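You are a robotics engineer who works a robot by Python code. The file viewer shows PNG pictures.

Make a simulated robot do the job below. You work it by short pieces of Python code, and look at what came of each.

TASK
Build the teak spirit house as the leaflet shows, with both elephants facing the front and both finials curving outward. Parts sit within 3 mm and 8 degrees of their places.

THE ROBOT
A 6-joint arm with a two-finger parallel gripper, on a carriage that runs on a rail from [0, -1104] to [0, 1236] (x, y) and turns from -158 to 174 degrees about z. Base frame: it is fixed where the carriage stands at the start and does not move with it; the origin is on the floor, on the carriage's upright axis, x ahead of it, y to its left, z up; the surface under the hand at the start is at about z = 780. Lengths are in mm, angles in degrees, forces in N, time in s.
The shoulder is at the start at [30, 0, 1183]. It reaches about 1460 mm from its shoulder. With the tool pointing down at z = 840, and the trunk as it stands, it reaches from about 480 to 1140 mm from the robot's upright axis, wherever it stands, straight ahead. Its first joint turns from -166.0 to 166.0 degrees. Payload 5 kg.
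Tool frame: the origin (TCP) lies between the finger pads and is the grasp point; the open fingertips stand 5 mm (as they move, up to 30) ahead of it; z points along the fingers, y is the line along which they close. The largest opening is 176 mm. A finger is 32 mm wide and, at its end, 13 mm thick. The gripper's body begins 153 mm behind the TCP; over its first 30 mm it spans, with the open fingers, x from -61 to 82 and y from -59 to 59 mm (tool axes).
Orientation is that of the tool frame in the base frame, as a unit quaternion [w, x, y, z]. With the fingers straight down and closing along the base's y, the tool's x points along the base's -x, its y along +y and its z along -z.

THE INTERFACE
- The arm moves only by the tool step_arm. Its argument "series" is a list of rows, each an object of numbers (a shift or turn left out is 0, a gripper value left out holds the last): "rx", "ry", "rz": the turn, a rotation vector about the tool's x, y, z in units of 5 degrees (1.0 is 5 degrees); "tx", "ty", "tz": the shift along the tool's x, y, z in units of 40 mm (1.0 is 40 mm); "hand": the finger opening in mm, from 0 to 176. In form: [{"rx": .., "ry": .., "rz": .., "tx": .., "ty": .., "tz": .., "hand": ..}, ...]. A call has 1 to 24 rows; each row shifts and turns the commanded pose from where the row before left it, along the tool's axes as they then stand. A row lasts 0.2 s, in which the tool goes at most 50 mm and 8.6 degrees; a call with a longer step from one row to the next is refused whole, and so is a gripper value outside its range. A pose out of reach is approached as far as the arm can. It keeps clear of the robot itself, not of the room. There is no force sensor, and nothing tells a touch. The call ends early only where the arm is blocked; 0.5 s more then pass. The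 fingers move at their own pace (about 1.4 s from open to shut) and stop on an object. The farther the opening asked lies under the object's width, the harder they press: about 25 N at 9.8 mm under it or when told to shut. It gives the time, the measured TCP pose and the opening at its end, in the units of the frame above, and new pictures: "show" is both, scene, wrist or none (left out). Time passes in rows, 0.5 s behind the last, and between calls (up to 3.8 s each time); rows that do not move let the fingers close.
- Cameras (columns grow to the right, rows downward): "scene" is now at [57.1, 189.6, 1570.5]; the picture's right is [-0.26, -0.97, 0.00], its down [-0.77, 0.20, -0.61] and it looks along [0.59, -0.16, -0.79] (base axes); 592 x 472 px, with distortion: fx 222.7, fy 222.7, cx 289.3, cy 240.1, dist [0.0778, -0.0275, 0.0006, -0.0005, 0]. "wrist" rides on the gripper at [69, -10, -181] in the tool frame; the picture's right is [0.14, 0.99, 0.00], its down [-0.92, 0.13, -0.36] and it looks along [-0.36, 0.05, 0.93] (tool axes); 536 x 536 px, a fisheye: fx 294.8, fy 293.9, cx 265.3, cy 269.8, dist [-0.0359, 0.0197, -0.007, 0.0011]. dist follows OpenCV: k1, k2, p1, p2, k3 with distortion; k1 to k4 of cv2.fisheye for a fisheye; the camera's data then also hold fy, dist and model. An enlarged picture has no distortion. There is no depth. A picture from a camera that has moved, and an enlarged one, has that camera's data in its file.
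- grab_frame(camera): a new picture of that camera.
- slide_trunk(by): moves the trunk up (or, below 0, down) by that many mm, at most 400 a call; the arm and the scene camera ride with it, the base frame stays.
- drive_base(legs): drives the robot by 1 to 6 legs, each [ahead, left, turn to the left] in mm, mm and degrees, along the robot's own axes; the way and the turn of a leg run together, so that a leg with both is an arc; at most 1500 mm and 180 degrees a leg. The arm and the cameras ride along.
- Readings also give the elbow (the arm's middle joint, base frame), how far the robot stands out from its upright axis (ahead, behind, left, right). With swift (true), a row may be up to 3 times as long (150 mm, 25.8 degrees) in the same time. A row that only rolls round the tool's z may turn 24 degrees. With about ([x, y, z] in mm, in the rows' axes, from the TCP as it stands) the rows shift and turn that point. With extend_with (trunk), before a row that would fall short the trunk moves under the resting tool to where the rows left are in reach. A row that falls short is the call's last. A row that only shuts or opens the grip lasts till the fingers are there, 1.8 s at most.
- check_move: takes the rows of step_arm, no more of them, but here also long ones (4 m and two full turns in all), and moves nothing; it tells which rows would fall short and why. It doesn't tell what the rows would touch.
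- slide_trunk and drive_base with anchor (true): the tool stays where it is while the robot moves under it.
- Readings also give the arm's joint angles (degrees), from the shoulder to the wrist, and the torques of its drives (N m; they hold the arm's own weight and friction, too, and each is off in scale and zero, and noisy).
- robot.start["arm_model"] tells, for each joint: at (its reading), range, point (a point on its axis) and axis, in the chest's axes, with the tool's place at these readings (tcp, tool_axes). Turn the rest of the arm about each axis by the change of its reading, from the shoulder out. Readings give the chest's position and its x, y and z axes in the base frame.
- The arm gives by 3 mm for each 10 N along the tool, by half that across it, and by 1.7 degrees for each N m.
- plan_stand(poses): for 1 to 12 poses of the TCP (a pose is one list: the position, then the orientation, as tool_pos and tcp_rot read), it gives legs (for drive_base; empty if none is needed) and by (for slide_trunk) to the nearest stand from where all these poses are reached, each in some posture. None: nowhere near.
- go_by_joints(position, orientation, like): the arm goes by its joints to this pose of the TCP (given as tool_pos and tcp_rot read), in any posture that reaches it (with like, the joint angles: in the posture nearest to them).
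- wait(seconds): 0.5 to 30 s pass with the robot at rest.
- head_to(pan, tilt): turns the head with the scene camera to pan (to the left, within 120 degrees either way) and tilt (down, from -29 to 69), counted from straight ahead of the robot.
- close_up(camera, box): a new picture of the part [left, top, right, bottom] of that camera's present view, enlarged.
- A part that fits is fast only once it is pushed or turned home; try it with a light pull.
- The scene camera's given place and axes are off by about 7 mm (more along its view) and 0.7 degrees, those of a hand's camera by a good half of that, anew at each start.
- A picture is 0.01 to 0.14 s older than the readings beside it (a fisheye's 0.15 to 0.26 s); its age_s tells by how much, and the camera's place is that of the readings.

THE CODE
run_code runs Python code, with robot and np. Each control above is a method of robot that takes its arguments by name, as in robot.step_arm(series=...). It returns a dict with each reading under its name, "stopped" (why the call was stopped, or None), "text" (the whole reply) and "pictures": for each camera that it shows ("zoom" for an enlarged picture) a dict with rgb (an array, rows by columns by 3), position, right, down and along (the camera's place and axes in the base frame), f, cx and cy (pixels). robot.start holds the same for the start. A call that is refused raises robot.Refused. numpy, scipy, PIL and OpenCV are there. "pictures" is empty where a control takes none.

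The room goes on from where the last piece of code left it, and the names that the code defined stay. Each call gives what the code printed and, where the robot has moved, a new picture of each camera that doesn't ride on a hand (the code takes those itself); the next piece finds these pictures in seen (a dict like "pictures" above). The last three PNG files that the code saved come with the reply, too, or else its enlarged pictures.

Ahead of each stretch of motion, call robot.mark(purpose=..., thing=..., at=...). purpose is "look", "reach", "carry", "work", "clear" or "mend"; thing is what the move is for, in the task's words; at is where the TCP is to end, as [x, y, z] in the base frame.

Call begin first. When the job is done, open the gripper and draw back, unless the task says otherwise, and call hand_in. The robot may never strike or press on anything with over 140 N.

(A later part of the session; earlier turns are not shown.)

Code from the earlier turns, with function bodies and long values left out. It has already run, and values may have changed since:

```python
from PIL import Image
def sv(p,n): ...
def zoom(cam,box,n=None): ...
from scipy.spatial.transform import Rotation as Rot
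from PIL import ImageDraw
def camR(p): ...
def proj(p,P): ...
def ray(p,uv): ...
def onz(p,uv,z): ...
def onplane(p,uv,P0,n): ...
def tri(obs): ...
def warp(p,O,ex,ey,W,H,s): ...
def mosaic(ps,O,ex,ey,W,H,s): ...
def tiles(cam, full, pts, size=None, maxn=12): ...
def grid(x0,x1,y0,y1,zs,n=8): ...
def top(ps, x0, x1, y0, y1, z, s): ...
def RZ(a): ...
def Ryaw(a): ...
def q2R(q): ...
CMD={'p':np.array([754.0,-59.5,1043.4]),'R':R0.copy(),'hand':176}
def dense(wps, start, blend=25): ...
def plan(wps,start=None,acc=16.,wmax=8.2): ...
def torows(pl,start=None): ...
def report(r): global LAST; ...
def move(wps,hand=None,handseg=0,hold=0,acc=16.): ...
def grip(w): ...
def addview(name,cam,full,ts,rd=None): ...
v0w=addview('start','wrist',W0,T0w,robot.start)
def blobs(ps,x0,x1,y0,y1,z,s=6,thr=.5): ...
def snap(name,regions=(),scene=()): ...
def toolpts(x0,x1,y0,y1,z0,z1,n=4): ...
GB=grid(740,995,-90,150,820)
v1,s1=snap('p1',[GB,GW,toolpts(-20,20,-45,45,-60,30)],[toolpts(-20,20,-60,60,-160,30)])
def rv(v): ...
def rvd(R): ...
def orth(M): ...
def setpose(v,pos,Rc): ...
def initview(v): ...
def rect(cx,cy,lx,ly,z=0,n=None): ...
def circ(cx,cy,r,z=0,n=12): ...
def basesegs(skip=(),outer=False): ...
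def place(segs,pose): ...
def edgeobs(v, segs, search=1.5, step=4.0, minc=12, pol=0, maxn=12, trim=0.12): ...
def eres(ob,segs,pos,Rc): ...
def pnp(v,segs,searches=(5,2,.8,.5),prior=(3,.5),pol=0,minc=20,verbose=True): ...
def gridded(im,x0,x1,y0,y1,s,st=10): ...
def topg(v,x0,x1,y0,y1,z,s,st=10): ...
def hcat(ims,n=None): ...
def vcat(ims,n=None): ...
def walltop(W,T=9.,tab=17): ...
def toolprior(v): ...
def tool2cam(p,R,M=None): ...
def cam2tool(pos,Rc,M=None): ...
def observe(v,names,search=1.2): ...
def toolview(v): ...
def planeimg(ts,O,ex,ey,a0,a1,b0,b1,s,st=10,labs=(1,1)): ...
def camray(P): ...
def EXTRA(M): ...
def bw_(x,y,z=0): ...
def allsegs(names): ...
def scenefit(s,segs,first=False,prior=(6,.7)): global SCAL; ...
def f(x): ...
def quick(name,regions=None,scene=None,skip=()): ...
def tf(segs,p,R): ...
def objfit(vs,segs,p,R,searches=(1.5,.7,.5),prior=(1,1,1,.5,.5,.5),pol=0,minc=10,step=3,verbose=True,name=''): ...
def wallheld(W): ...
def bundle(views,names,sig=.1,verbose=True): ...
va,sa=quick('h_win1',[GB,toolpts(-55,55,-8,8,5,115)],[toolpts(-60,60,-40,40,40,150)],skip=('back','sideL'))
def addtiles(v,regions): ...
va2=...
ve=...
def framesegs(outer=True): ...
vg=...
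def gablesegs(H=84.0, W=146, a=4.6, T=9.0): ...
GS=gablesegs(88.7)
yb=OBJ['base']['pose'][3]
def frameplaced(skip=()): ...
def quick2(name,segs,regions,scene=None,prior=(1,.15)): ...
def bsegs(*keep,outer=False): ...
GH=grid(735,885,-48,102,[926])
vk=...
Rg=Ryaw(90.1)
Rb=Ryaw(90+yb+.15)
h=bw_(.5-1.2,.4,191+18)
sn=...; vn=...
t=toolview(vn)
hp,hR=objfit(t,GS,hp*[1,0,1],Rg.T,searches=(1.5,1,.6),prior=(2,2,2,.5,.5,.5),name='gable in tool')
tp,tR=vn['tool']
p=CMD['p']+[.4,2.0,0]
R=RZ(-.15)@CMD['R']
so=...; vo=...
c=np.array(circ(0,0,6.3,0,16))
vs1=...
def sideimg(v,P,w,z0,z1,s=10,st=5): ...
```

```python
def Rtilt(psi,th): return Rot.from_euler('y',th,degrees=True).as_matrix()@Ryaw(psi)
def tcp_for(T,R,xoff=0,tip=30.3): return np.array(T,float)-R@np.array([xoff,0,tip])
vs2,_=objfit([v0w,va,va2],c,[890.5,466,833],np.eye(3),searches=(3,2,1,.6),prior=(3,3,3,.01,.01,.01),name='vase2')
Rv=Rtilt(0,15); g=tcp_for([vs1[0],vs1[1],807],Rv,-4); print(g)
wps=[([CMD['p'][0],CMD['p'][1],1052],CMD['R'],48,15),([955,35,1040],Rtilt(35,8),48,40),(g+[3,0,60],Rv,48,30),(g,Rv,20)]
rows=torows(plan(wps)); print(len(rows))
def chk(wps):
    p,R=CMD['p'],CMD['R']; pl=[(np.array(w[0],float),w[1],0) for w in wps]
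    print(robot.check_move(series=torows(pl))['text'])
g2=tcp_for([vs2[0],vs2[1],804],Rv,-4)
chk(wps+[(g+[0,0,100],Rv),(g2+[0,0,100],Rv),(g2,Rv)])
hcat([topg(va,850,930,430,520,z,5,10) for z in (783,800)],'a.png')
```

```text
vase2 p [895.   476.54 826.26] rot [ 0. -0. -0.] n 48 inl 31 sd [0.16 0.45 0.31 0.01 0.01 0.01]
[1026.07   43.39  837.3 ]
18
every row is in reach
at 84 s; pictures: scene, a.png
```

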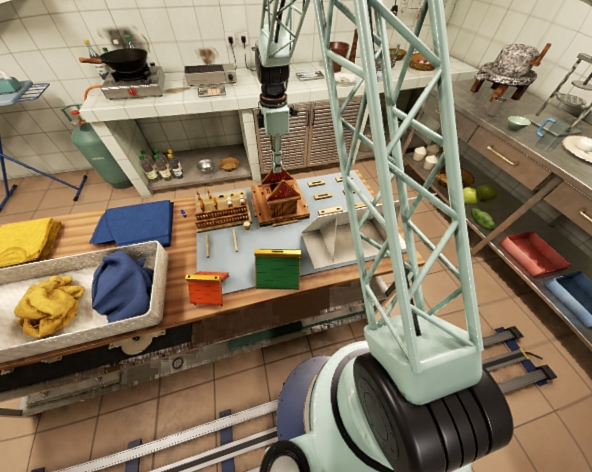

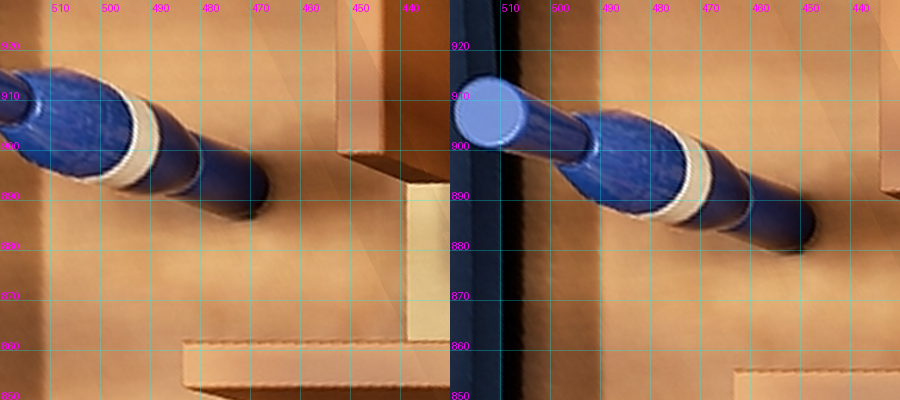

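```python
robot.mark(purpose='clear',thing='gable',at=[round(CMD['p'][0],1),round(CMD['p'][1],1),1052])
grip(38)
robot.mark(purpose='reach',thing='vase',at=list(np.round(g,1)))
g_=g+[-.8,.3,0]
move(wps[:3]+[(g_,Rv,20)],hold=2)
FRONT=('fR','fL','eR','eL','pot','vR','vL','rR1','rL1')
vp,sp=quick2('g_vase1',bsegs(*FRONT),[grid(900,1000,-90,150,821),grid(1010,1035,30,56,[786,835])],[toolpts(-30,30,-40,40,-20,50)])
tp,tR=vp['tool']
vs1b,_=objfit(vp,c,vs1,np.eye(3),searches=(2,1,.6),prior=(3,3,.3,.01,.01,.01),name='vase1')
print('vase belly in tool',tR.T@(vs1b+[0,0,-22.4]-tp),'at tip level',tR.T@(vs1b+[0,0,-27.4]-tp))
sv(vp['full'],'a.png'); sv(sp['tiles'][0],'b.png'); topg(vp,995,1050,10,80,834.4,10,5).save('c.png')
```

```text
t 85.0 pos [866.2, 29.0, 1008.3] dpos [ 1.72 -0.65 -0.2 ] drot [-0.08  0.08 -0.17] w 38.1 tq [-0.31, -81.31, -3.95, -24.89, 0.32, -0.47, 0.04] 
t 89.3 pos [1025.5, 43.4, 838.2] dpos [ 0.23 -0.29  0.9 ] drot [-0.13  0.06 -0.1 ] w 38.1 tq [-0.42, -106.82, -3.46, -29.41, 0.51, 0.15, -0.24] 
g_vase1 wrist d [ 0.82 -0.06  0.76 -0.01  0.02 -0.08] n 92 inl 92 med 0.048
tool [1026.14   43.32  838.83] d [ 0.88 -0.37  1.52] rot [-0.06  0.02 -0.09]
g_vase1 scene d [-0.68 -1.77  0.34  0.04 -0.03  0.07] n 70 inl 50 med 0.105
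vase1 p [1021.69   43.58  834.34] rot [-0. -0. -0.] n 14 inl 12 sd [0.07 0.06 0.29 0.01 0.01 0.01]
vase belly in tool [-2.67  0.28 27.12] at tip level [-3.97  0.28 31.95]
at 89 s; pictures: scene, a.png, b.png, c.png
```

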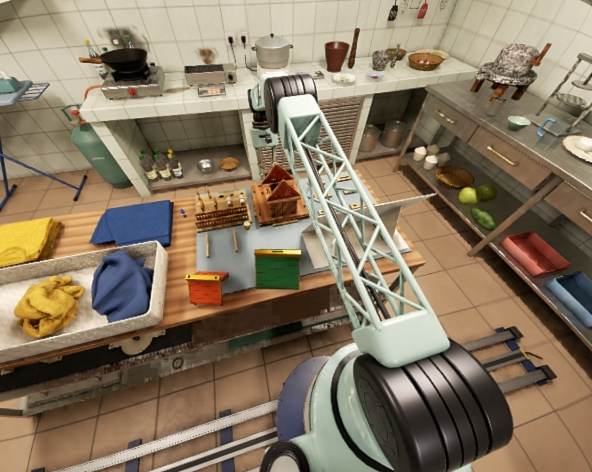

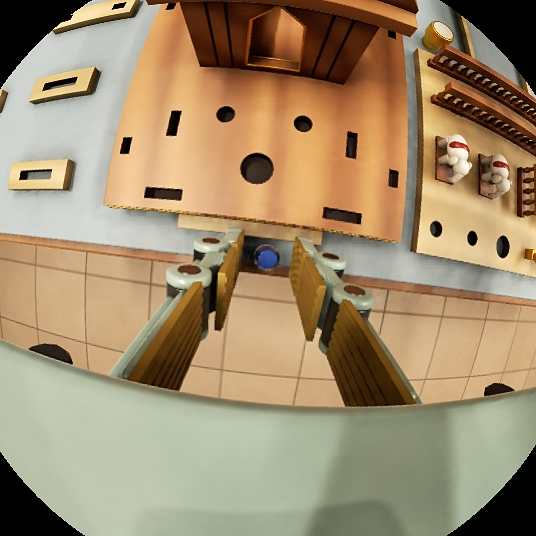

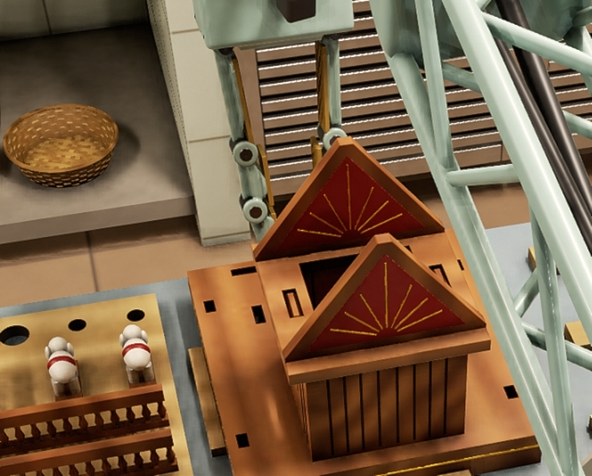

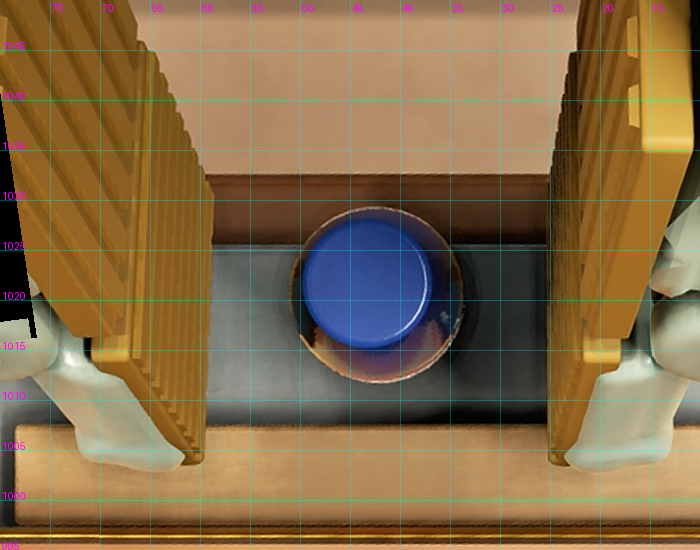

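```python
addtiles(vp,[grid(770,990,170,420,[800,840])])
move([(CMD['p']+[0,.25,-2],CMD['R'],5)],hand=28)
grip(0)
T=bw_(50,-30,7.5); seat=tcp_for(T,Rv,-3.5)
robot.mark(purpose='carry',thing='vase',at=list(np.round(seat,1)))
p=CMD['p'].copy(); h=seat+[-.6,.3,19]
move([(p+[0,0,58],CMD['R'],25,20),(h+[10,0,14],Rv,40,15),(h,Rv,12)],hold=2)
vq,sq=quick2('h_vase1',bsegs('fR','fL','eR','eL','pot','vL','rR1','rL1'),[grid(900,1000,-90,150,821),toolpts(-20,20,-15,15,0,50)])
tp,tR=vq['tool']; t=toolview(vq)
sv(vq['full'],'a.png')
top0=tp+tR@(Rv.T@(vs1b-(vp['tool'][0]+[0,.25,-2]))); print('top expected',top0)
hcat([topg(vq,895,935,-22,18,z,15,5) for z in (top0[2],top0[2]-22.4)],'b.png')
```

```text
t 90.2 pos [1026.0, 42.9, 835.4] dpos [ 0.73 -1.04  0.1 ] drot [-0.13  0.06 -0.1 ] w 28.3 tq [-0.29, -105.79, -3.63, -29.79, 0.38, 0.18, -0.16] 
t 90.8 pos [1026.0, 43.0, 835.3] dpos [ 0.73 -0.94 -0.  ] drot [-0.13  0.06 -0.1 ] w 18.7 tq [-0.33, -105.16, -3.43, -29.02, 0.38, 0.37, -0.08] 
t 93.1 pos [918.3, -2.0, 878.4] dpos [-0.34  0.45  0.78] drot [-0.13  0.06 -0.1 ] w 18.7 tq [-0.27, -95.77, -3.71, -25.72, 0.59, 0.33, -0.17] 
h_vase1 wrist d [ 0.37  0.39  0.2   0.01 -0.05 -0.06] n 38 inl 37 med 0.043
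tool [919.07  -1.43 878.84] d [0.43 1.02 1.22] rot [-0.01 -0.05 -0.11]
top expected [914.62  -1.41 876.35]
at 93 s; pictures: scene, a.png, b.png
```

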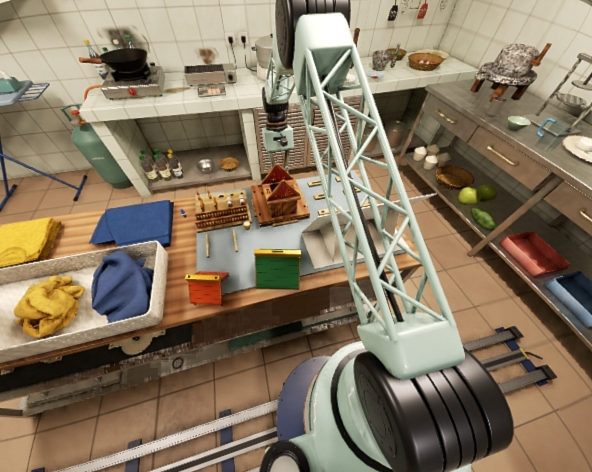

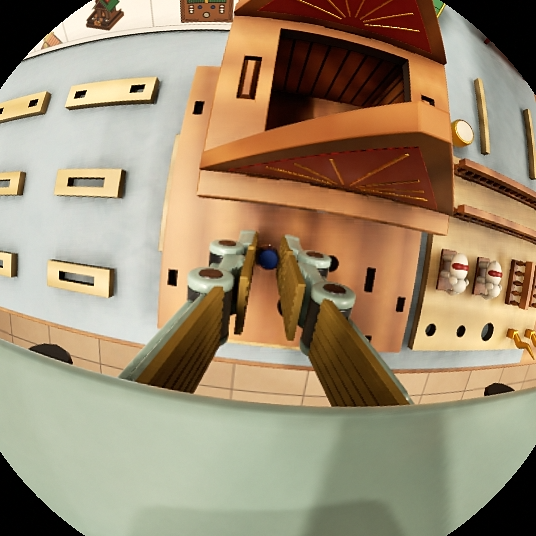

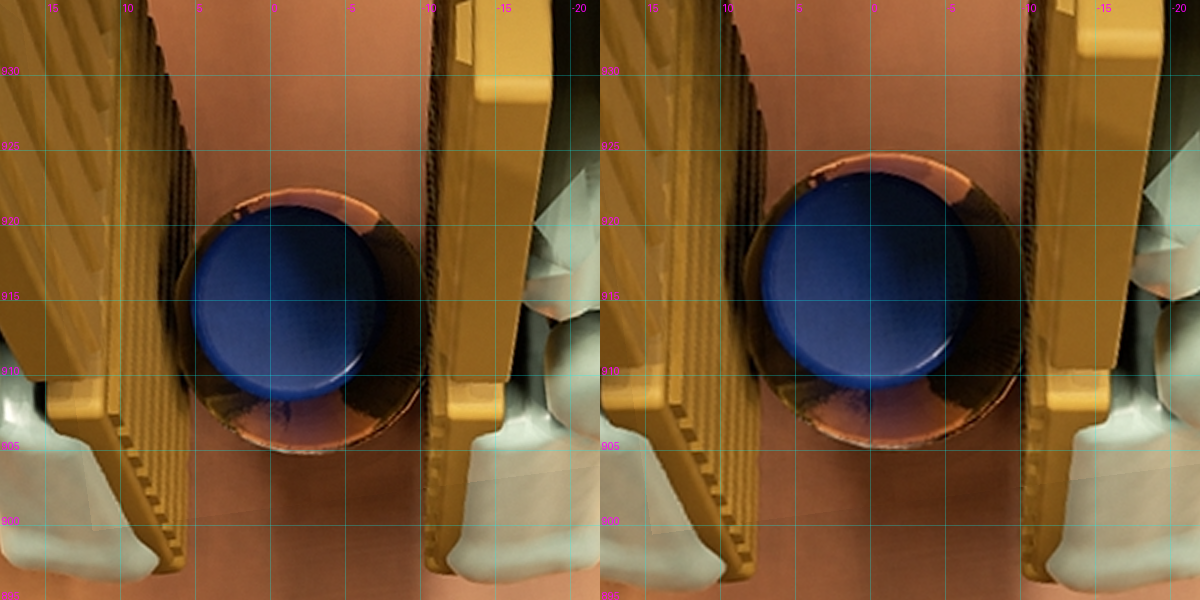

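```python
addtiles(vq,[grid(770,990,170,420,[800,840]),grid(880,910,460,490,[783,830])])
def intool(v,P): tp,tR=v['tool']; return tR.T@(np.array(P,float)-tp)
def inworld(v,Q): tp,tR=v['tool']; return tp+tR@np.array(Q,float)
peg=intool(vq,[915.05,-1.05,828.35])
robot.mark(purpose='work',thing='vase',at=list(np.round(seat,1)))
e=bw_(50,-30,2)-inworld(vq,peg); print(e)
move([(CMD['p']+e,Rv,4)],hold=2)
vr,_=quick2('h_vase1b',bsegs('fR','fL','eR','eL','pot','vL','rR1','rL1','rR2'),[grid(900,1000,-90,150,821),grid(775,795,-90,-70,821)])
print('peg - hole',inworld(vr,peg)-bw_(50,-30,0)); Image.new('RGB',(8,8)).save('a.png')
```

```text
[-0.27 -1.7  -5.4 ]
t 94.0 pos [918.6, -4.2, 872.4] dpos [ 0.23 -0.05  0.18] drot [-0.13  0.06 -0.1 ] w 18.7 tq [-0.63, -96.45, -3.9, -26.21, 0.29, 0.26, -0.08] 
h_vase1b wrist d [ 0.32  0.24  0.75 -0.   -0.01 -0.06] n 44 inl 43 med 0.062
tool [918.79  -3.57 873.31] d [0.42 0.58 1.09] rot [-0.05 -0.03 -0.1 ]
peg - hole [-0.02 -0.48  1.87]
at 94 s; pictures: scene, a.png
```

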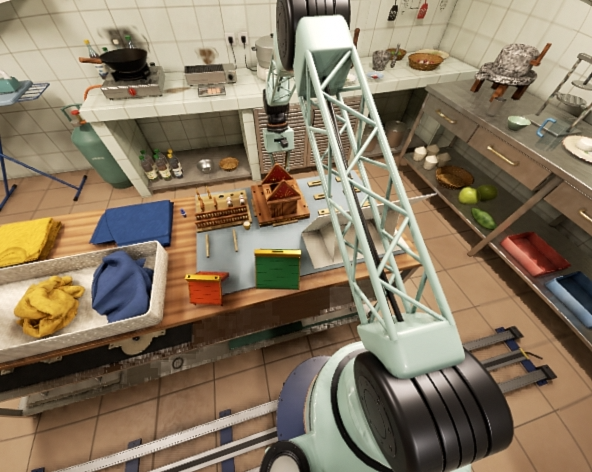

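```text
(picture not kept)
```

```python
p=CMD['p']+[0,.4,0]
move([(p+[0,0,-1.5],Rv,3,1),(p+[0,0,-16.5],Rv,4)],hold=2)
vs,_=quick2('in_vase1',bsegs('fR','fL','eR','eL','pot','vL','rR1','rL1','rR2'),[grid(900,1000,-90,150,821),grid(775,795,-90,-70,821)])
print('peg - hole',inworld(vs,peg)-bw_(50,-30,0)); zt=inworld(vs,peg)[2]+48
hcat([topg(vs,895,935,-22,18,z,15,5) for z in (zt,zt-22.4)],'b.png')
```

```text
t 95.5 pos [919.5, -4.0, 857.7] dpos [ 1.13 -0.25  1.98] drot [-0.13  0.17 -0.1 ] w 18.7 tq [-0.59, -92.57, -3.67, -23.24, 0.47, -0.47, -0.1] 
in_vase1 wrist d [ 0.06  0.14  1.18  0.01 -0.05 -0.07] n 45 inl 45 med 0.057
tool [919.17  -3.33 858.2 ] d [0.8  0.42 2.48] rot [-0.01  0.05 -0.11]
peg - hole [  0.28  -0.21 -13.23]
at 96 s; pictures: scene, b.png
```

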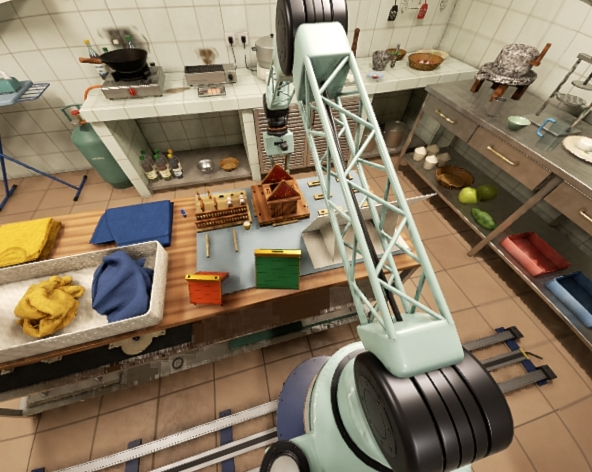

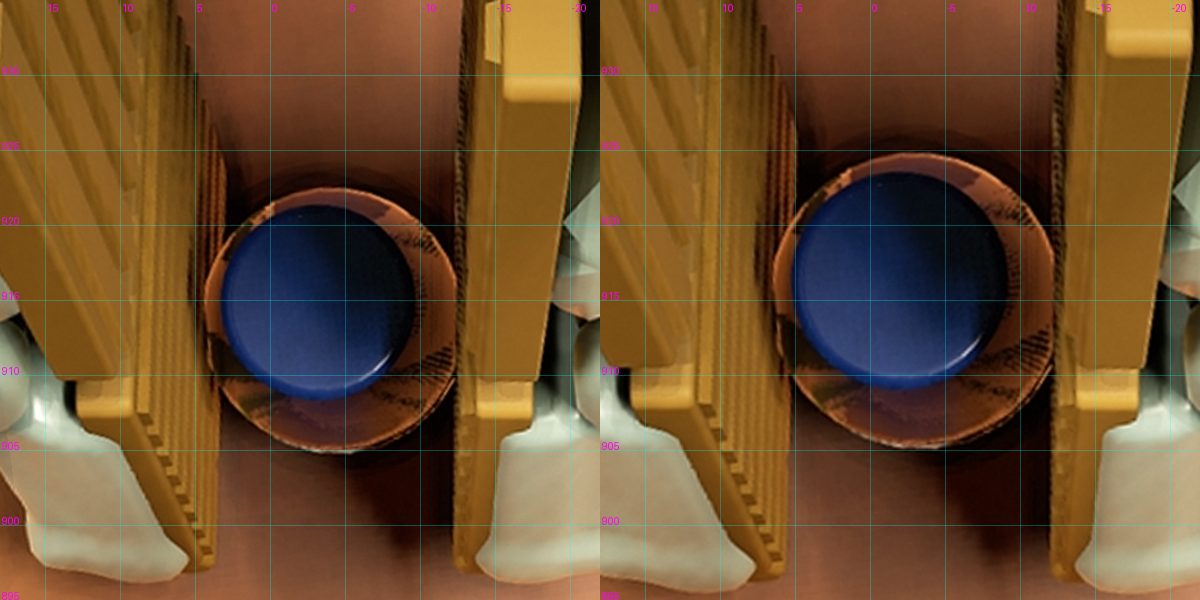

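```python
vs2,_=objfit([v0w,va,va2,vq],c,[893,473,829],np.eye(3),searches=(4,3,2,1,.6),prior=(3,3,3,.01,.01,.01),name='vase2')
hcat([topg(v,875,915,450,495,vs2[2],7,5) for v in (v0w,va,va2,vq)],'a.png')
```

```text
vase2 p [895.14 476.94 825.98] rot [ 0. -0.  0.] n 48 inl 34 sd [0.16 0.43 0.3  0.01 0.01 0.01]
at 96 s; pictures: a.png
```

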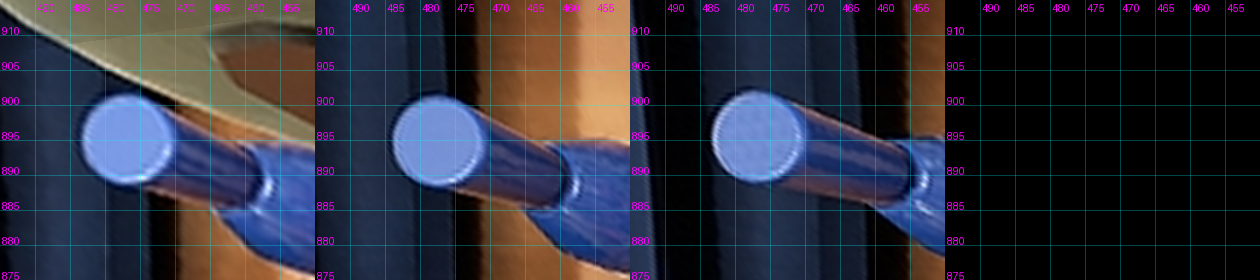

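```python
p=CMD['p'].copy()
robot.mark(purpose='clear',thing='vase',at=[round(p[0]+3,1),round(p[1],1),912])
grip(36)
g=tcp_for([893.5,473,802],Rv,-4)
robot.mark(purpose='reach',thing='vase',at=list(np.round(g,1)))
move([(p+[3,0,58],Rv,30,15),([915,250,918],Rv,48,60),(g+[0,-8,75],Rv,48,20),(g+[0,0,45],Rv,25)],hold=2)
vt,_=snap('o_vase2',[grid(875,915,455,495,[783,830]),grid(770,990,170,420,[800,850]),grid(850,940,490,560,[790])])
initview(vt); setpose(vt,*tool2cam(*toolprior(vt))); vt['tool']=cam2tool(*vt['pose'])
vs2,_=objfit([va,va2,vt],c,[893.5,473,829],np.eye(3),searches=(5,3,2,1,.6),prior=(3,3,3,.01,.01,.01),name='vase2')
sv(vt['full'],'a.png'); hcat([topg(vt,850,940,420,540,z,6,5) for z in (vs2[2],)],'b.png'); topg(vt,760,1020,160,440,801,4,10).save('c.png')
```

```text
t 96.4 pos [918.2, -4.0, 855.2] dpos [-0.17 -0.25 -0.52] drot [-0.13  0.17 -0.1 ] w 36.5 tq [-0.12, -95.54, -3.5, -25.08, 0.22, 0.21, -0.09] 
t 100.0 pos [898.2, 472.1, 879.3] dpos [ 0.72 -0.9   2.  ] drot [-0.13  0.06 -0.1 ] w 36.5 tq [-0.43, -102.37, -3.89, -28.76, 0.74, 0.26, -0.16] 
vase2 p [894.25 472.84 828.43] rot [ 0. -0.  0.] n 32 inl 23 sd [0.05 0.07 0.06 0.01 0.01 0.01]
at 100 s; pictures: scene, a.png, b.png, c.png
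```

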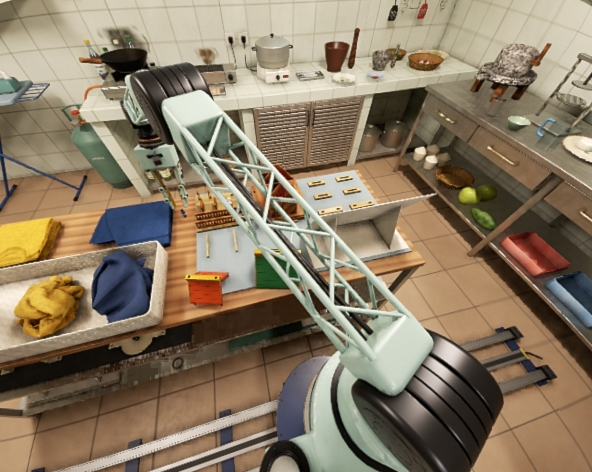

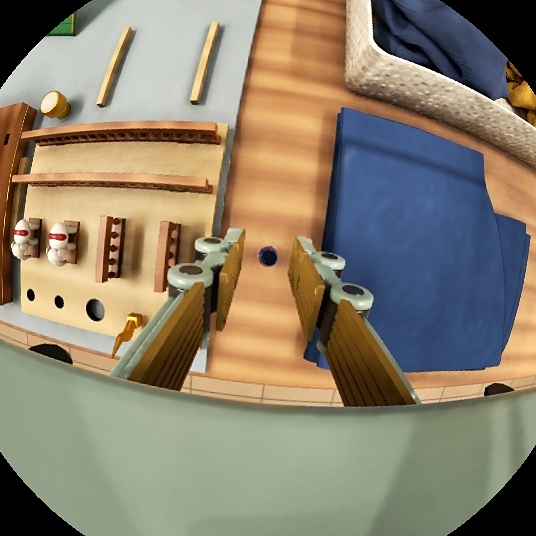

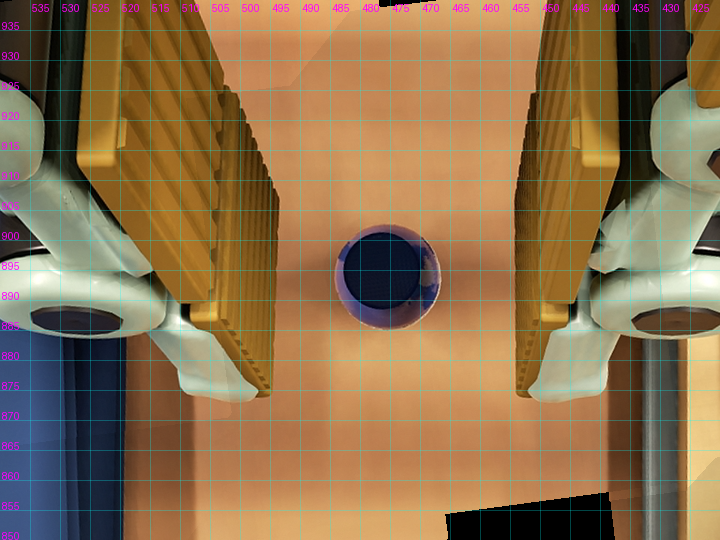

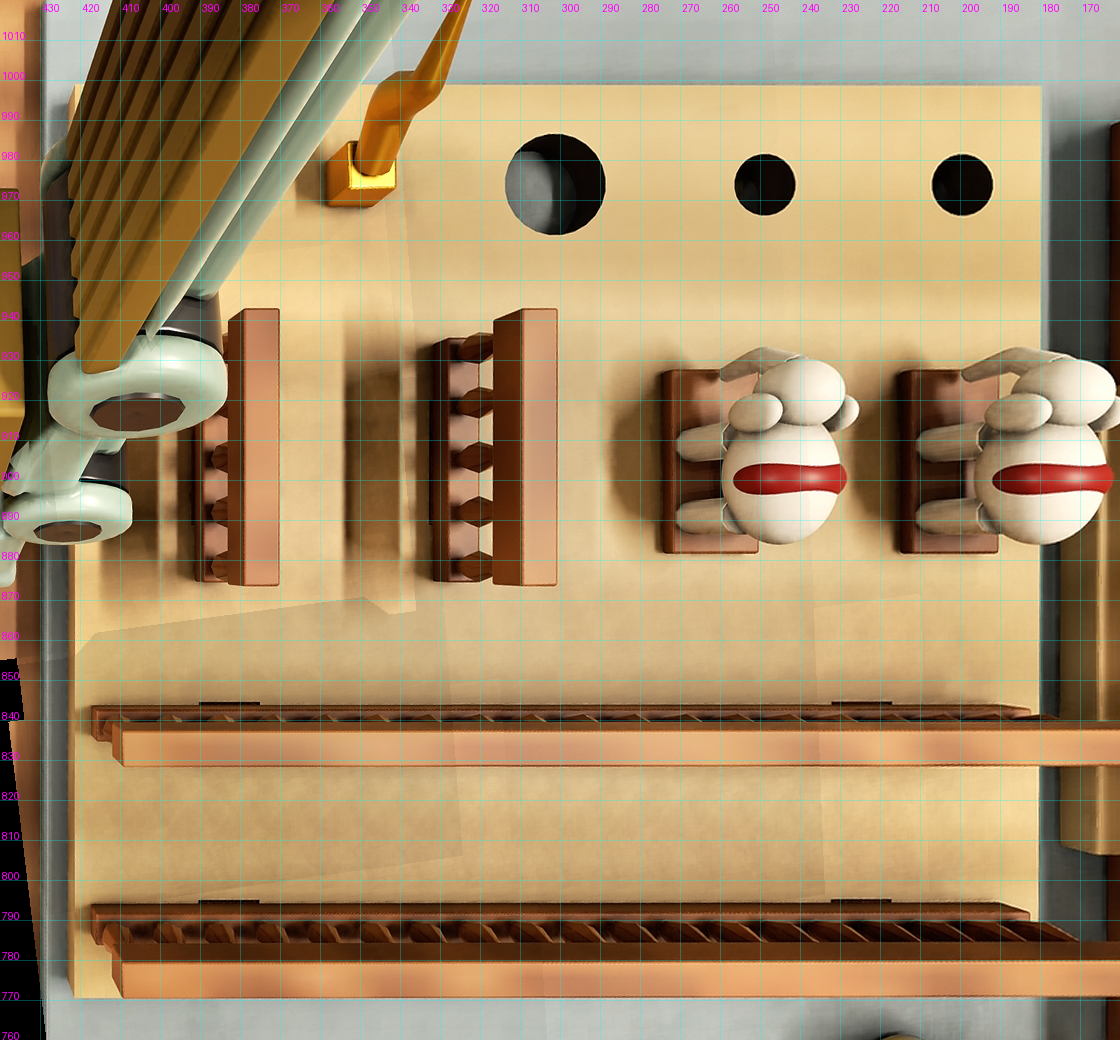

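```python
vs2,_=objfit([va,va2,vt],c,[895,476.6,826.2],np.eye(3),searches=(1,.6,.5),prior=(3,3,3,.01,.01,.01),name='vase2',minc=5)
g=tcp_for([vs2[0],vs2[1],vs2[2]-27.9],Rv,-3.6); off=vt['tool'][0]-CMD['p']; print(g,off)
robot.mark(purpose='reach',thing='vase',at=list(np.round(g,1)))
move([(g-off+[0,0,25],Rv,20,10),(g-off,Rv,15)],hold=2)
vu,su=snap('g_vase2',[grid(875,915,455,495,[783,830]),grid(860,990,280,420,[800,850])],[toolpts(-30,30,-40,40,-20,50)])
initview(vu); setpose(vu,*tool2cam(*toolprior(vu))); vu['tool']=cam2tool(*vu['pose'])
vs2b,_=objfit(vu,c,vs2,np.eye(3),searches=(1.5,1,.6),prior=(3,3,3,.01,.01,.01),name='vase2',minc=5)
print('belly in tool',intool(vu,vs2b+[0,0,-22.4]))
hcat([topg(vu,875,915,455,498,z,12,5) for z in (vs2[2],vs2[2]-22.4)],'b.png'); sv(su['tiles'][0],'a.png')
```

```text
vase2 p [895.22 476.61 826.23] rot [ 0. -0. -0.] n 47 inl 26 sd [0.04 0.07 0.06 0.01 0.01 0.01]
[899.58 476.61 828.53] [0.21 0.1  0.83]
t 101.2 pos [900.8, 475.4, 829.1] dpos [ 1.42 -1.11  1.4 ] drot [-0.13  0.17 -0.1 ] w 36.5 tq [-0.07, -105.28, -3.62, -29.27, 0.69, 0.21, -0.09] 
vase2 p [894.8  476.45 828.83] rot [-0. -0.  0.] n 15 inl 10 sd [0.11 0.1  1.24 0.01 0.01 0.01]
belly in tool [-0.4   0.15 22.92]
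at 101 s; pictures: scene, b.png, a.png
```

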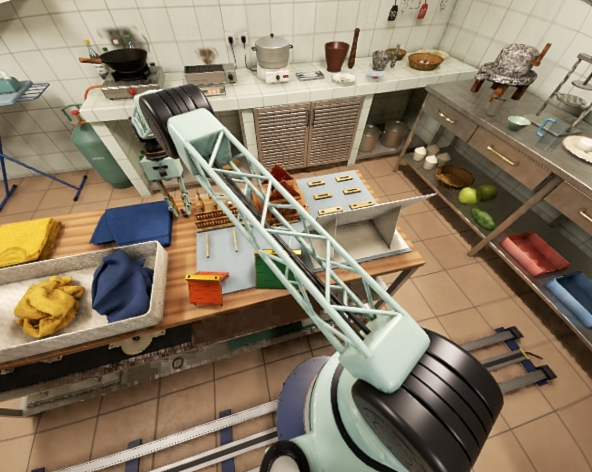

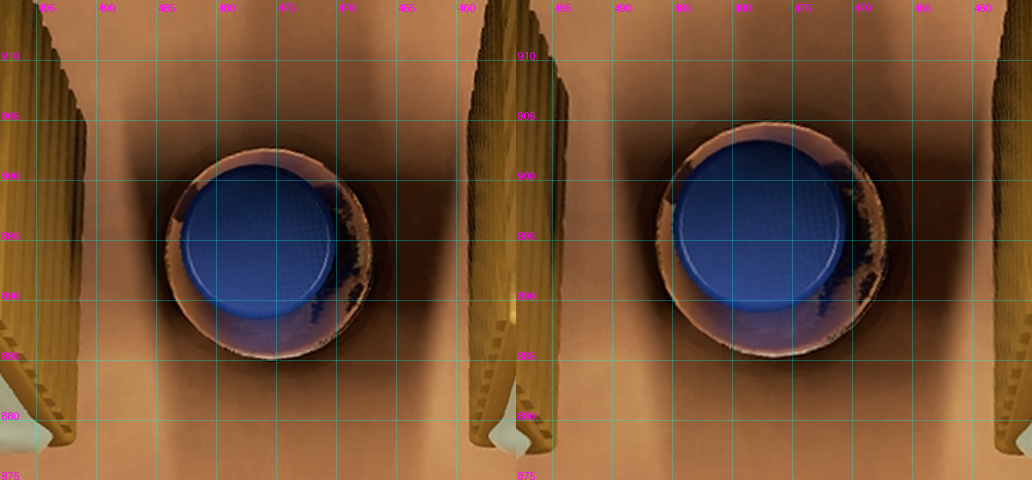

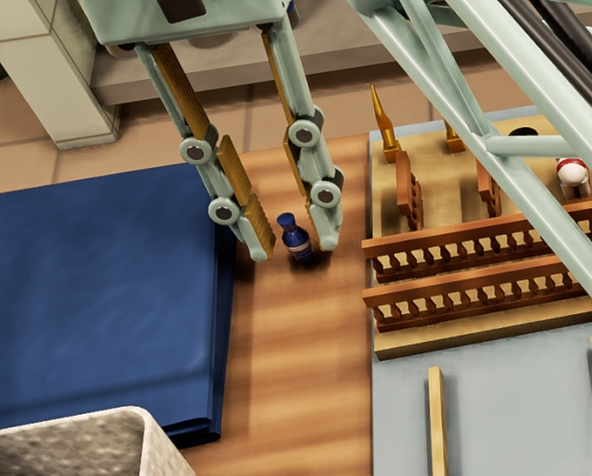

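```python
top2=intool(vu,[894.8,476.5,826.3]); print(top2, intool(vq,[914.8,-1.2,876.35]))
grip(0)
T=bw_(50,30,-13.2+48); seat=T-Rv@(top2*[1,0,1])
robot.mark(purpose='carry',thing='vase',at=list(np.round(seat,1)))
p=CMD['p'].copy(); h=seat+[-.5,-.7,13.2+3.5-1.1]
move([(p+[0,0,95],Rv,40,30),(h+[8,45,45],Rv,48,40),(h+[0,0,12],Rv,25,8),(h,Rv,8)],hold=2)
VSEG=bsegs('fR','fL','eR','eL','pot','rR1','rL1','rL2')
vv,_=quick2('h_vase2',VSEG,[grid(900,1000,-90,150,821),grid(775,795,125,145,821),toolpts(-20,20,-15,15,0,50)])
top0=inworld(vv,top2*[1,0,1]); print('top expected',top0,'hole',bw_(50,30))
sv(vv['full'],'a.png'); hcat([topg(vv,895,935,38,78,z,15,5) for z in (top0[2],top0[2]-22.4)],'b.png')
```

```text
[4.77 0.18 3.73] [3.48 0.22 3.51]
t 102.0 pos [900.8, 475.3, 829.0] dpos [ 1.42 -1.21  1.3 ] drot [-0.13  0.17 -0.1 ] w 18.4 tq [-1.02, -104.59, -3.78, -28.63, 0.65, 0.11, -0.18] 
t 105.7 pos [918.3, 56.5, 875.0] dpos [-1.55 -0.05  1.28] drot [-0.13  0.17 -0.1 ] w 18.4 tq [-0.32, -95.69, -4.0, -25.52, 0.24, 0.21, 0.04] 
h_vase2 wrist d [ 0.2  -1.23 -1.01  0.03  0.07  0.  ] n 33 inl 33 med 0.059
tool [919.58  55.85 873.43] d [-0.27 -0.71 -0.28] rot [ 0.    0.1  -0.02]
top expected [914.    55.85 871.07] hole [914.77  57.25 820.95]
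at 106 s; pictures: scene, a.png, b.png
```

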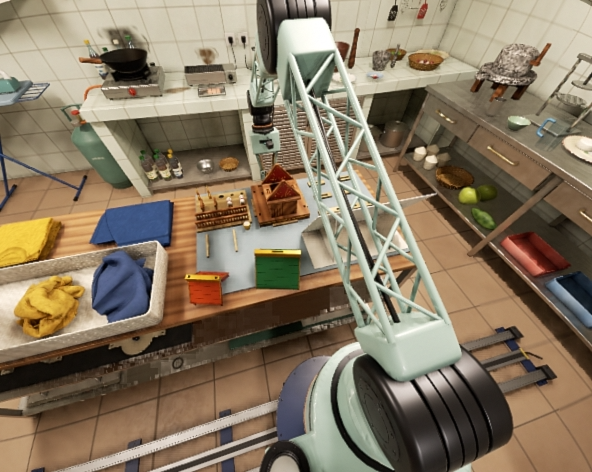

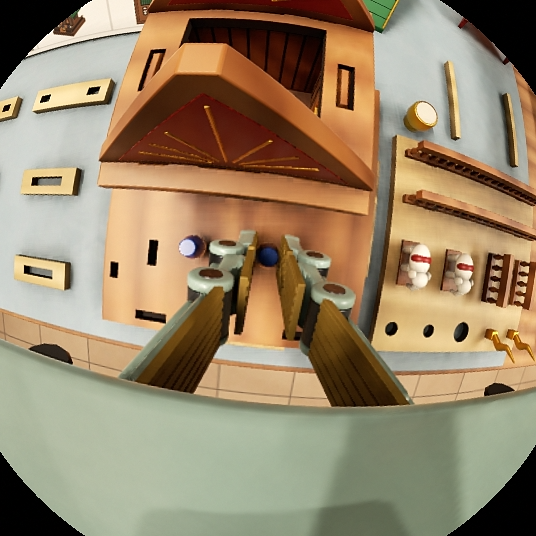

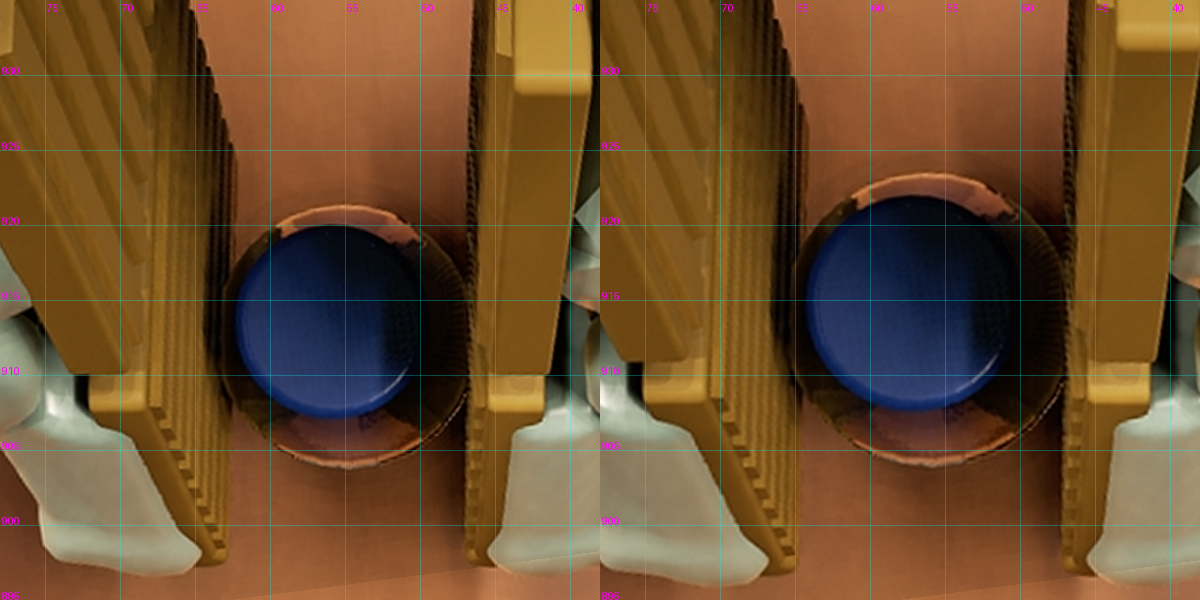

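```python
addtiles(vv,[grid(770,990,170,420,[800,850]),grid(720,770,180,230,[790,820])])
peg=intool(vv,[913.85,55.9,top0[2]-48])
robot.mark(purpose='work',thing='vase',at=list(np.round(seat,1)))
p=CMD['p']+[.85,1.3,0]
move([(p+[0,0,-.5],Rv,1.5,.5),(p+[0,0,-16.7],Rv,4)],hold=2)
vw,_=quick2('in_vase2',VSEG,[grid(900,1000,-90,150,821),grid(775,795,125,145,821)])
print('peg - hole',inworld(vw,peg)-bw_(50,30,0)); zt=inworld(vw,peg)[2]+48
hcat([topg(vw,895,935,-18,78,z,12,5) for z in (zt,)],'b.png')
```

```text
t 107.4 pos [920.5, 57.2, 857.7] dpos [-0.2  -0.65  0.68] drot [-0.13  0.17 -0.1 ] w 18.4 tq [-1.05, -93.24, -3.19, -24.47, 0.58, -0.43, -0.17] 
in_vase2 wrist d [ 0.15 -0.38  1.12  0.04  0.03 -0.01] n 35 inl 35 med 0.064
tool [920.71  57.45 859.42] d [ 0.01 -0.4   2.4 ] rot [-0.01  0.1  -0.03]
peg - hole [  0.21   0.24 -11.89]
at 107 s; pictures: scene, b.png
```

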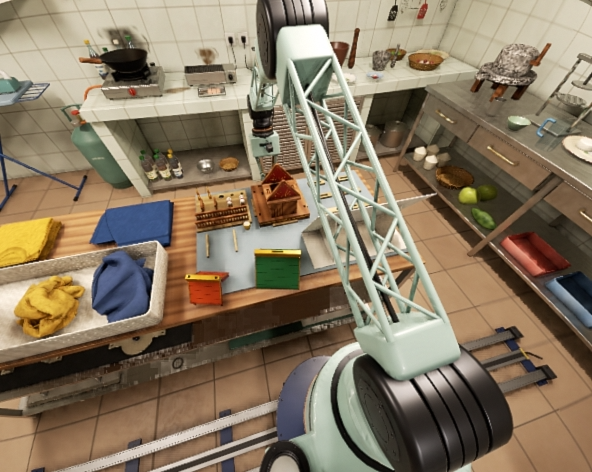

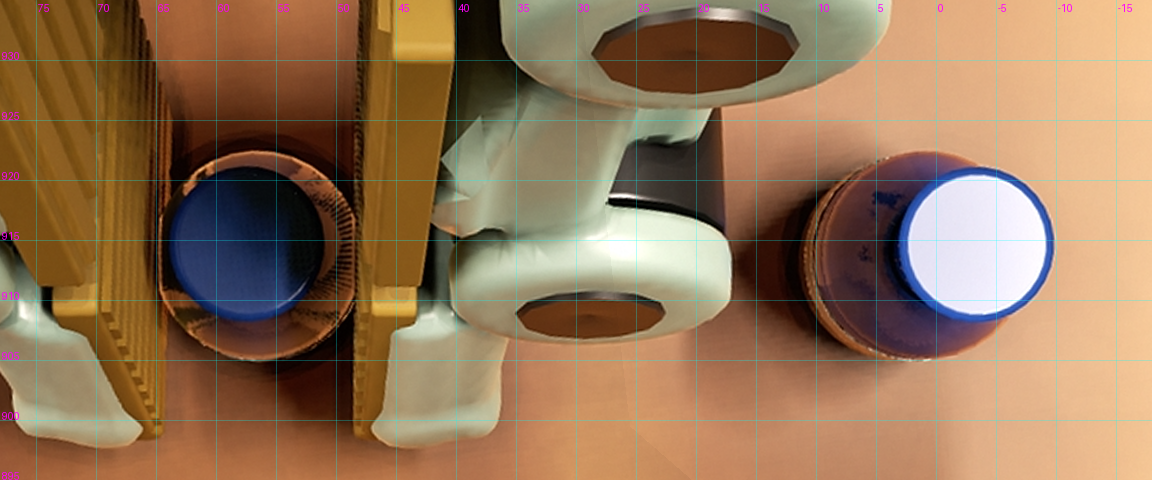

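```python
TV=[va,va2,vp,vq,vv,vk]
for v in TV+[vt,vu]: print(v['name'],v['pose'][0],blobs(v['tiles'],955,990,180,320,801,thr=.6).round(1).tolist())
hcat([topg(v,865,945,170,290,803,5,10) for v in (vq,vv)],'a.png')
hcat([topg(v,865,945,170,290,803,5,10) for v in (va,vp)],'b.png')
```

```text
h_win1 [ 745.82   72.71 1129.04] [[973.6, 246.4, 33.4, 40.2, 545.0], [973.0, 222.2, 35.1, 35.3, 97.6], [971.9, 202.4, 32.3, 29.5, 164.8], [977.3, 190.0, 23.9, 19.7, 94.6], [973.1, 299.2, 21.8, 21.8, 498.0]]
h_win2 [ 745.03  -37.97 1127.74] [[973.4, 298.2, 21.8, 21.8, 497.2], [973.4, 245.4, 13.3, 13.3, 185.6], [973.4, 195.7, 13.3, 13.3, 185.4]]
g_vase1 [1008.93   32.83 1034.11] [[974.9, 297.7, 21.8, 21.8, 496.6], [974.9, 245.2, 13.3, 13.3, 184.7], [974.9, 195.7, 13.3, 13.3, 184.7]]
h_vase1 [ 901.6  -12.1 1074.1] [[974.3, 298.1, 21.9, 21.8, 499.2], [974.3, 245.4, 13.3, 13.3, 185.9], [974.2, 195.7, 13.3, 13.3, 186.3]]
h_vase2 [ 902.63   45.12 1068.73] [[973.9, 298.6, 21.9, 21.8, 501.5], [974.0, 245.9, 13.3, 13.3, 186.2], [974.0, 196.2, 13.4, 13.3, 186.4]]
h_gab1 [ 767.82  -38.84 1214.55] [[973.9, 298.7, 21.8, 21.8, 497.5], [973.9, 245.8, 13.3, 13.3, 184.9], [973.8, 196.0, 13.3, 13.3, 184.9]]
o_vase2 [ 880.44  462.6  1073.42] [[974.0, 301.3, 21.9, 21.7, 498.2], [973.9, 248.9, 13.3, 13.2, 184.6], [973.9, 199.5, 13.3, 13.2, 184.0]]
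g_vase2 [ 883.34  465.73 1023.96] [[973.5, 301.8, 21.8, 21.7, 495.4], [973.6, 249.5, 13.3, 13.3, 184.8], [973.6, 200.1, 13.3, 13.3, 184.2]]
at 107 s; pictures: a.png, b.png
```

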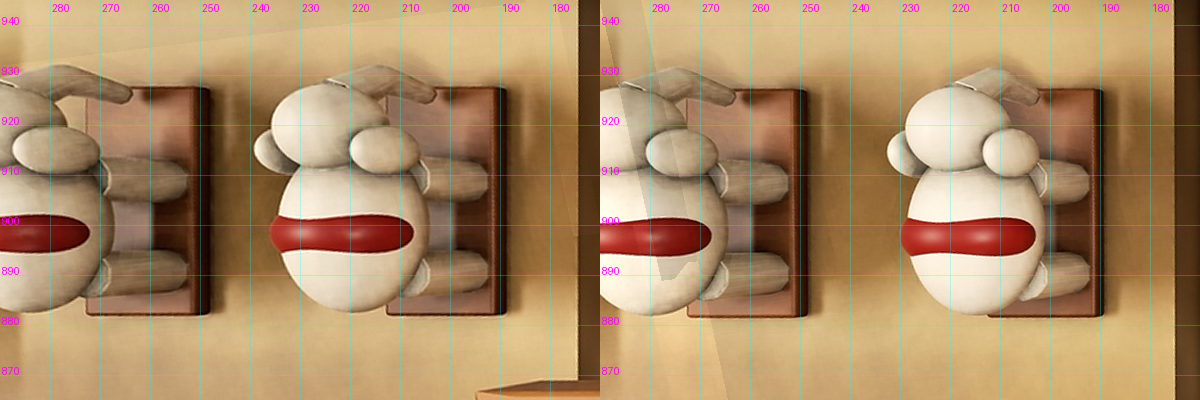

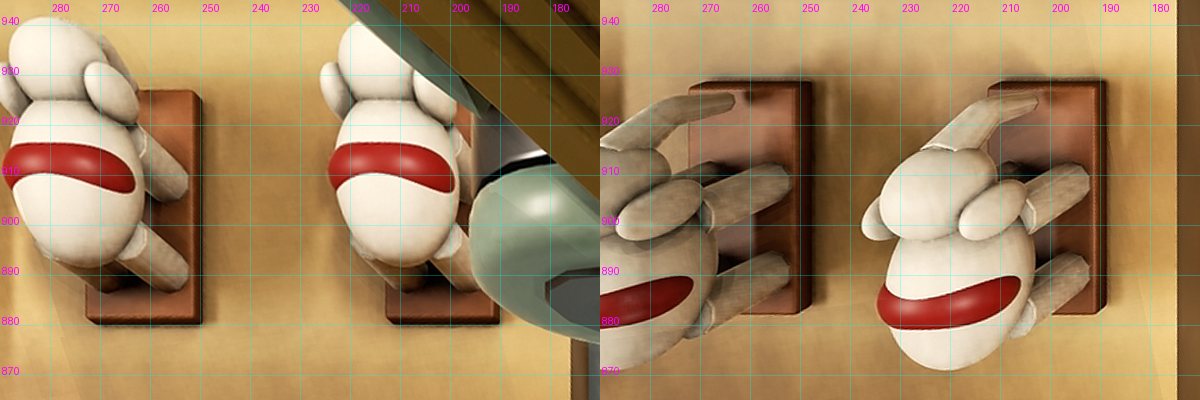

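```python
TRH=np.array(circ(0,0,12.7,0,16)+circ(0,-52.8,7.7,0,12)+circ(0,-102.8,7.7,0,12))
trp,trR=objfit([va,va2,vp,vq,vv,vk,vt,vu],TRH,[974.3,300.4,798.8],np.eye(3),searches=(1.5,1,.6),prior=(2,2,2,.01,.01,.3),pol=1,name='tray')
TRAY=tf(TRH,trp,trR)
for v in (vt,vu): pnp(v,TRAY,(1.5,.8,.5),prior=(.5,.08),pol=1)
def platesegs(L=45.,W=22.): return np.array(rect(0,0,L,W))
E=[]
for y in (201.5,261.5):
    E.append(objfit([va,vp,vq,vv,vt],platesegs(),[904.7,y,802.8],np.eye(3),searches=(1.2,.8,.5),prior=(2,2,2,.01,.01,.5),name='plate',step=2))
def overlay(v,segs,x0,x1,y0,y1,z,s):
    I=topg(v,x0,x1,y0,y1,z,s,1000); d=ImageDraw.Draw(I); o=v['pose'][0]
    for A,B in segs:
        q=[o+(P-o)*(z-o[2])/(P[2]-o[2]) for P in (A,B)]; d.line([((y1-P[1])*s,(x1-P[0])*s) for P in q],fill=(0,255,0))
    return I
sg=np.concatenate([tf(platesegs(),*e) for e in E])
vcat([hcat([overlay(v,sg,875,935,180,285,803,6) for v in (va,vp)]),hcat([overlay(v,sg,875,935,180,285,803,6) for v in (vv,vt)])],'a.png')
```

```text
tray p [974.7  300.14 798.91] rot [ 0.01 -0.   -0.01] n 302 inl 261 sd [0.02 0.02 0.02 0.01 0.01 0.02]
o_vase2 wrist d [-0.1   0.29  0.02 -0.05  0.01  0.04] n 40 inl 40 med 0.024
g_vase2 wrist d [ 0.18  0.09  0.22  0.   -0.03 -0.03] n 40 inl 40 med 0.024
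plate p [904.28 202.47 802.4 ] rot [-0.   0.   0.2] n 108 inl 80 sd [0.03 0.03 0.03 0.01 0.01 0.12]
plate p [904.14 262.34 802.85] rot [-0.   -0.    0.55] n 112 inl 74 sd [0.03 0.03 0.03 0.01 0.01 0.11]
at 107 s; pictures: a.png
```

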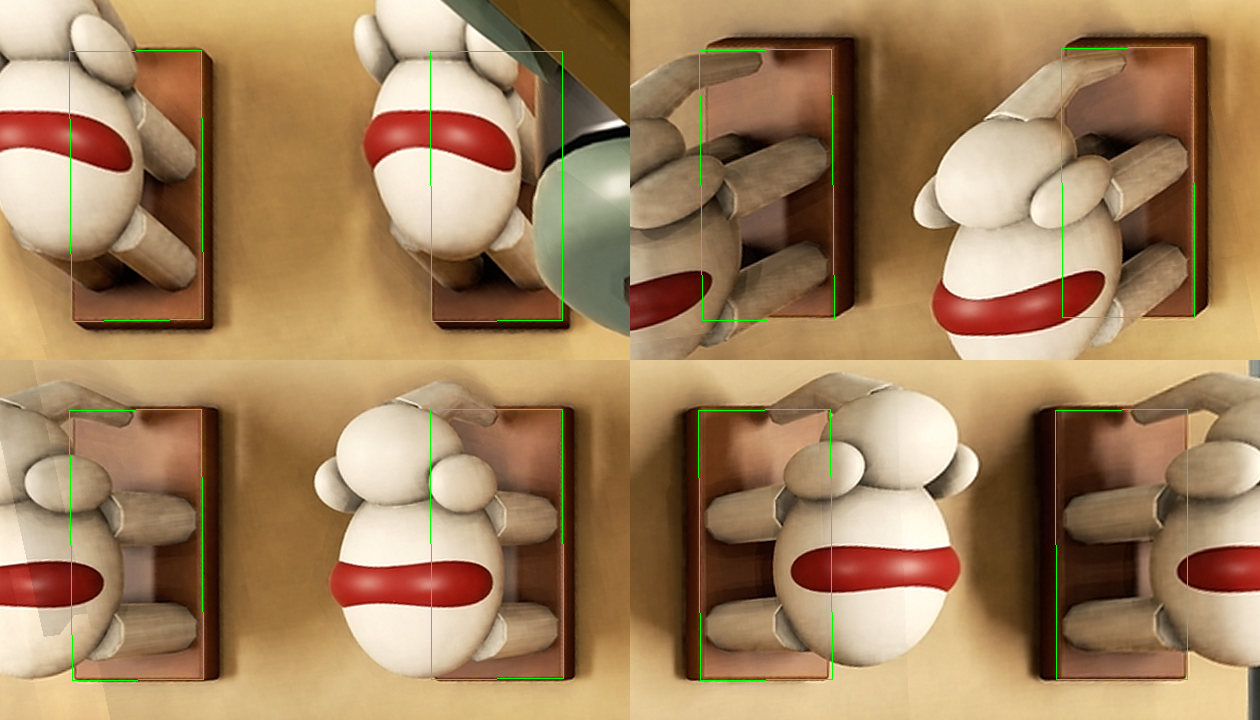

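```python
p=CMD['p'].copy()
robot.mark(purpose='clear',thing='vase',at=[round(p[0]+3,1),round(p[1],1),905])
grip(36)
EP=[np.array([904.4,202.4,802.8]),np.array([904.3,262.3,802.8])]
g=tcp_for(EP[0]+[-3,0,14],Rv,0); print(g)
robot.mark(purpose='reach',thing='elephant',at=list(np.round(g,1)))
g_=g+[-.4,.6,-.8]
move([(p+[3,0,50],Rv,30,15),(g_+[2,0,58],Rv,48,25),(g_,Rv,18)],hand=40,handseg=1,hold=2)
ESEG=np.concatenate([TRAY,bsegs('fL','eL','pot','rL1','fR','eR')])
vx,sx=quick2('g_el1',ESEG,[grid(900,1000,-20,150,821),grid(875,990,180,320,[800,830])])
print('plate in tool',intool(vx,EP[0]),'body',intool(vx,EP[0]+[-6,0,21]))
sv(vx['full'],'a.png'); hcat([overlay(vx,tf(platesegs(),EP[0],np.eye(3)),870,940,175,230,z,10) for z in (802.8,824)],'b.png')
```

```text
t 108.0 pos [919.9, 58.5, 857.6] dpos [-0.8   0.65  0.58] drot [-0.13  0.17 -0.1 ] w 36.5 tq [0.33, -96.89, -3.68, -25.29, 0.41, 0.15, -0.11] 
[909.24 202.4  846.07]
t 110.6 pos [908.5, 203.0, 846.5] dpos [-0.34  0.    1.23] drot [0.   0.17 0.  ] w 39.5 tq [-0.1, -97.53, -3.15, -25.13, 0.42, 0.24, -0.12] 
g_el1 wrist d [ 1.32  0.54 -0.59 -0.14  0.23 -0.07] n 64 inl 64 med 0.035
tool [909.43 203.54 845.09] d [ 0.59  0.54 -0.18] rot [-0.15  0.33 -0.06]
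plate in tool [-6.33 -1.03 42.12] body [ 5.01 -1.09 23.45]
at 111 s; pictures: scene, a.png, b.png
```

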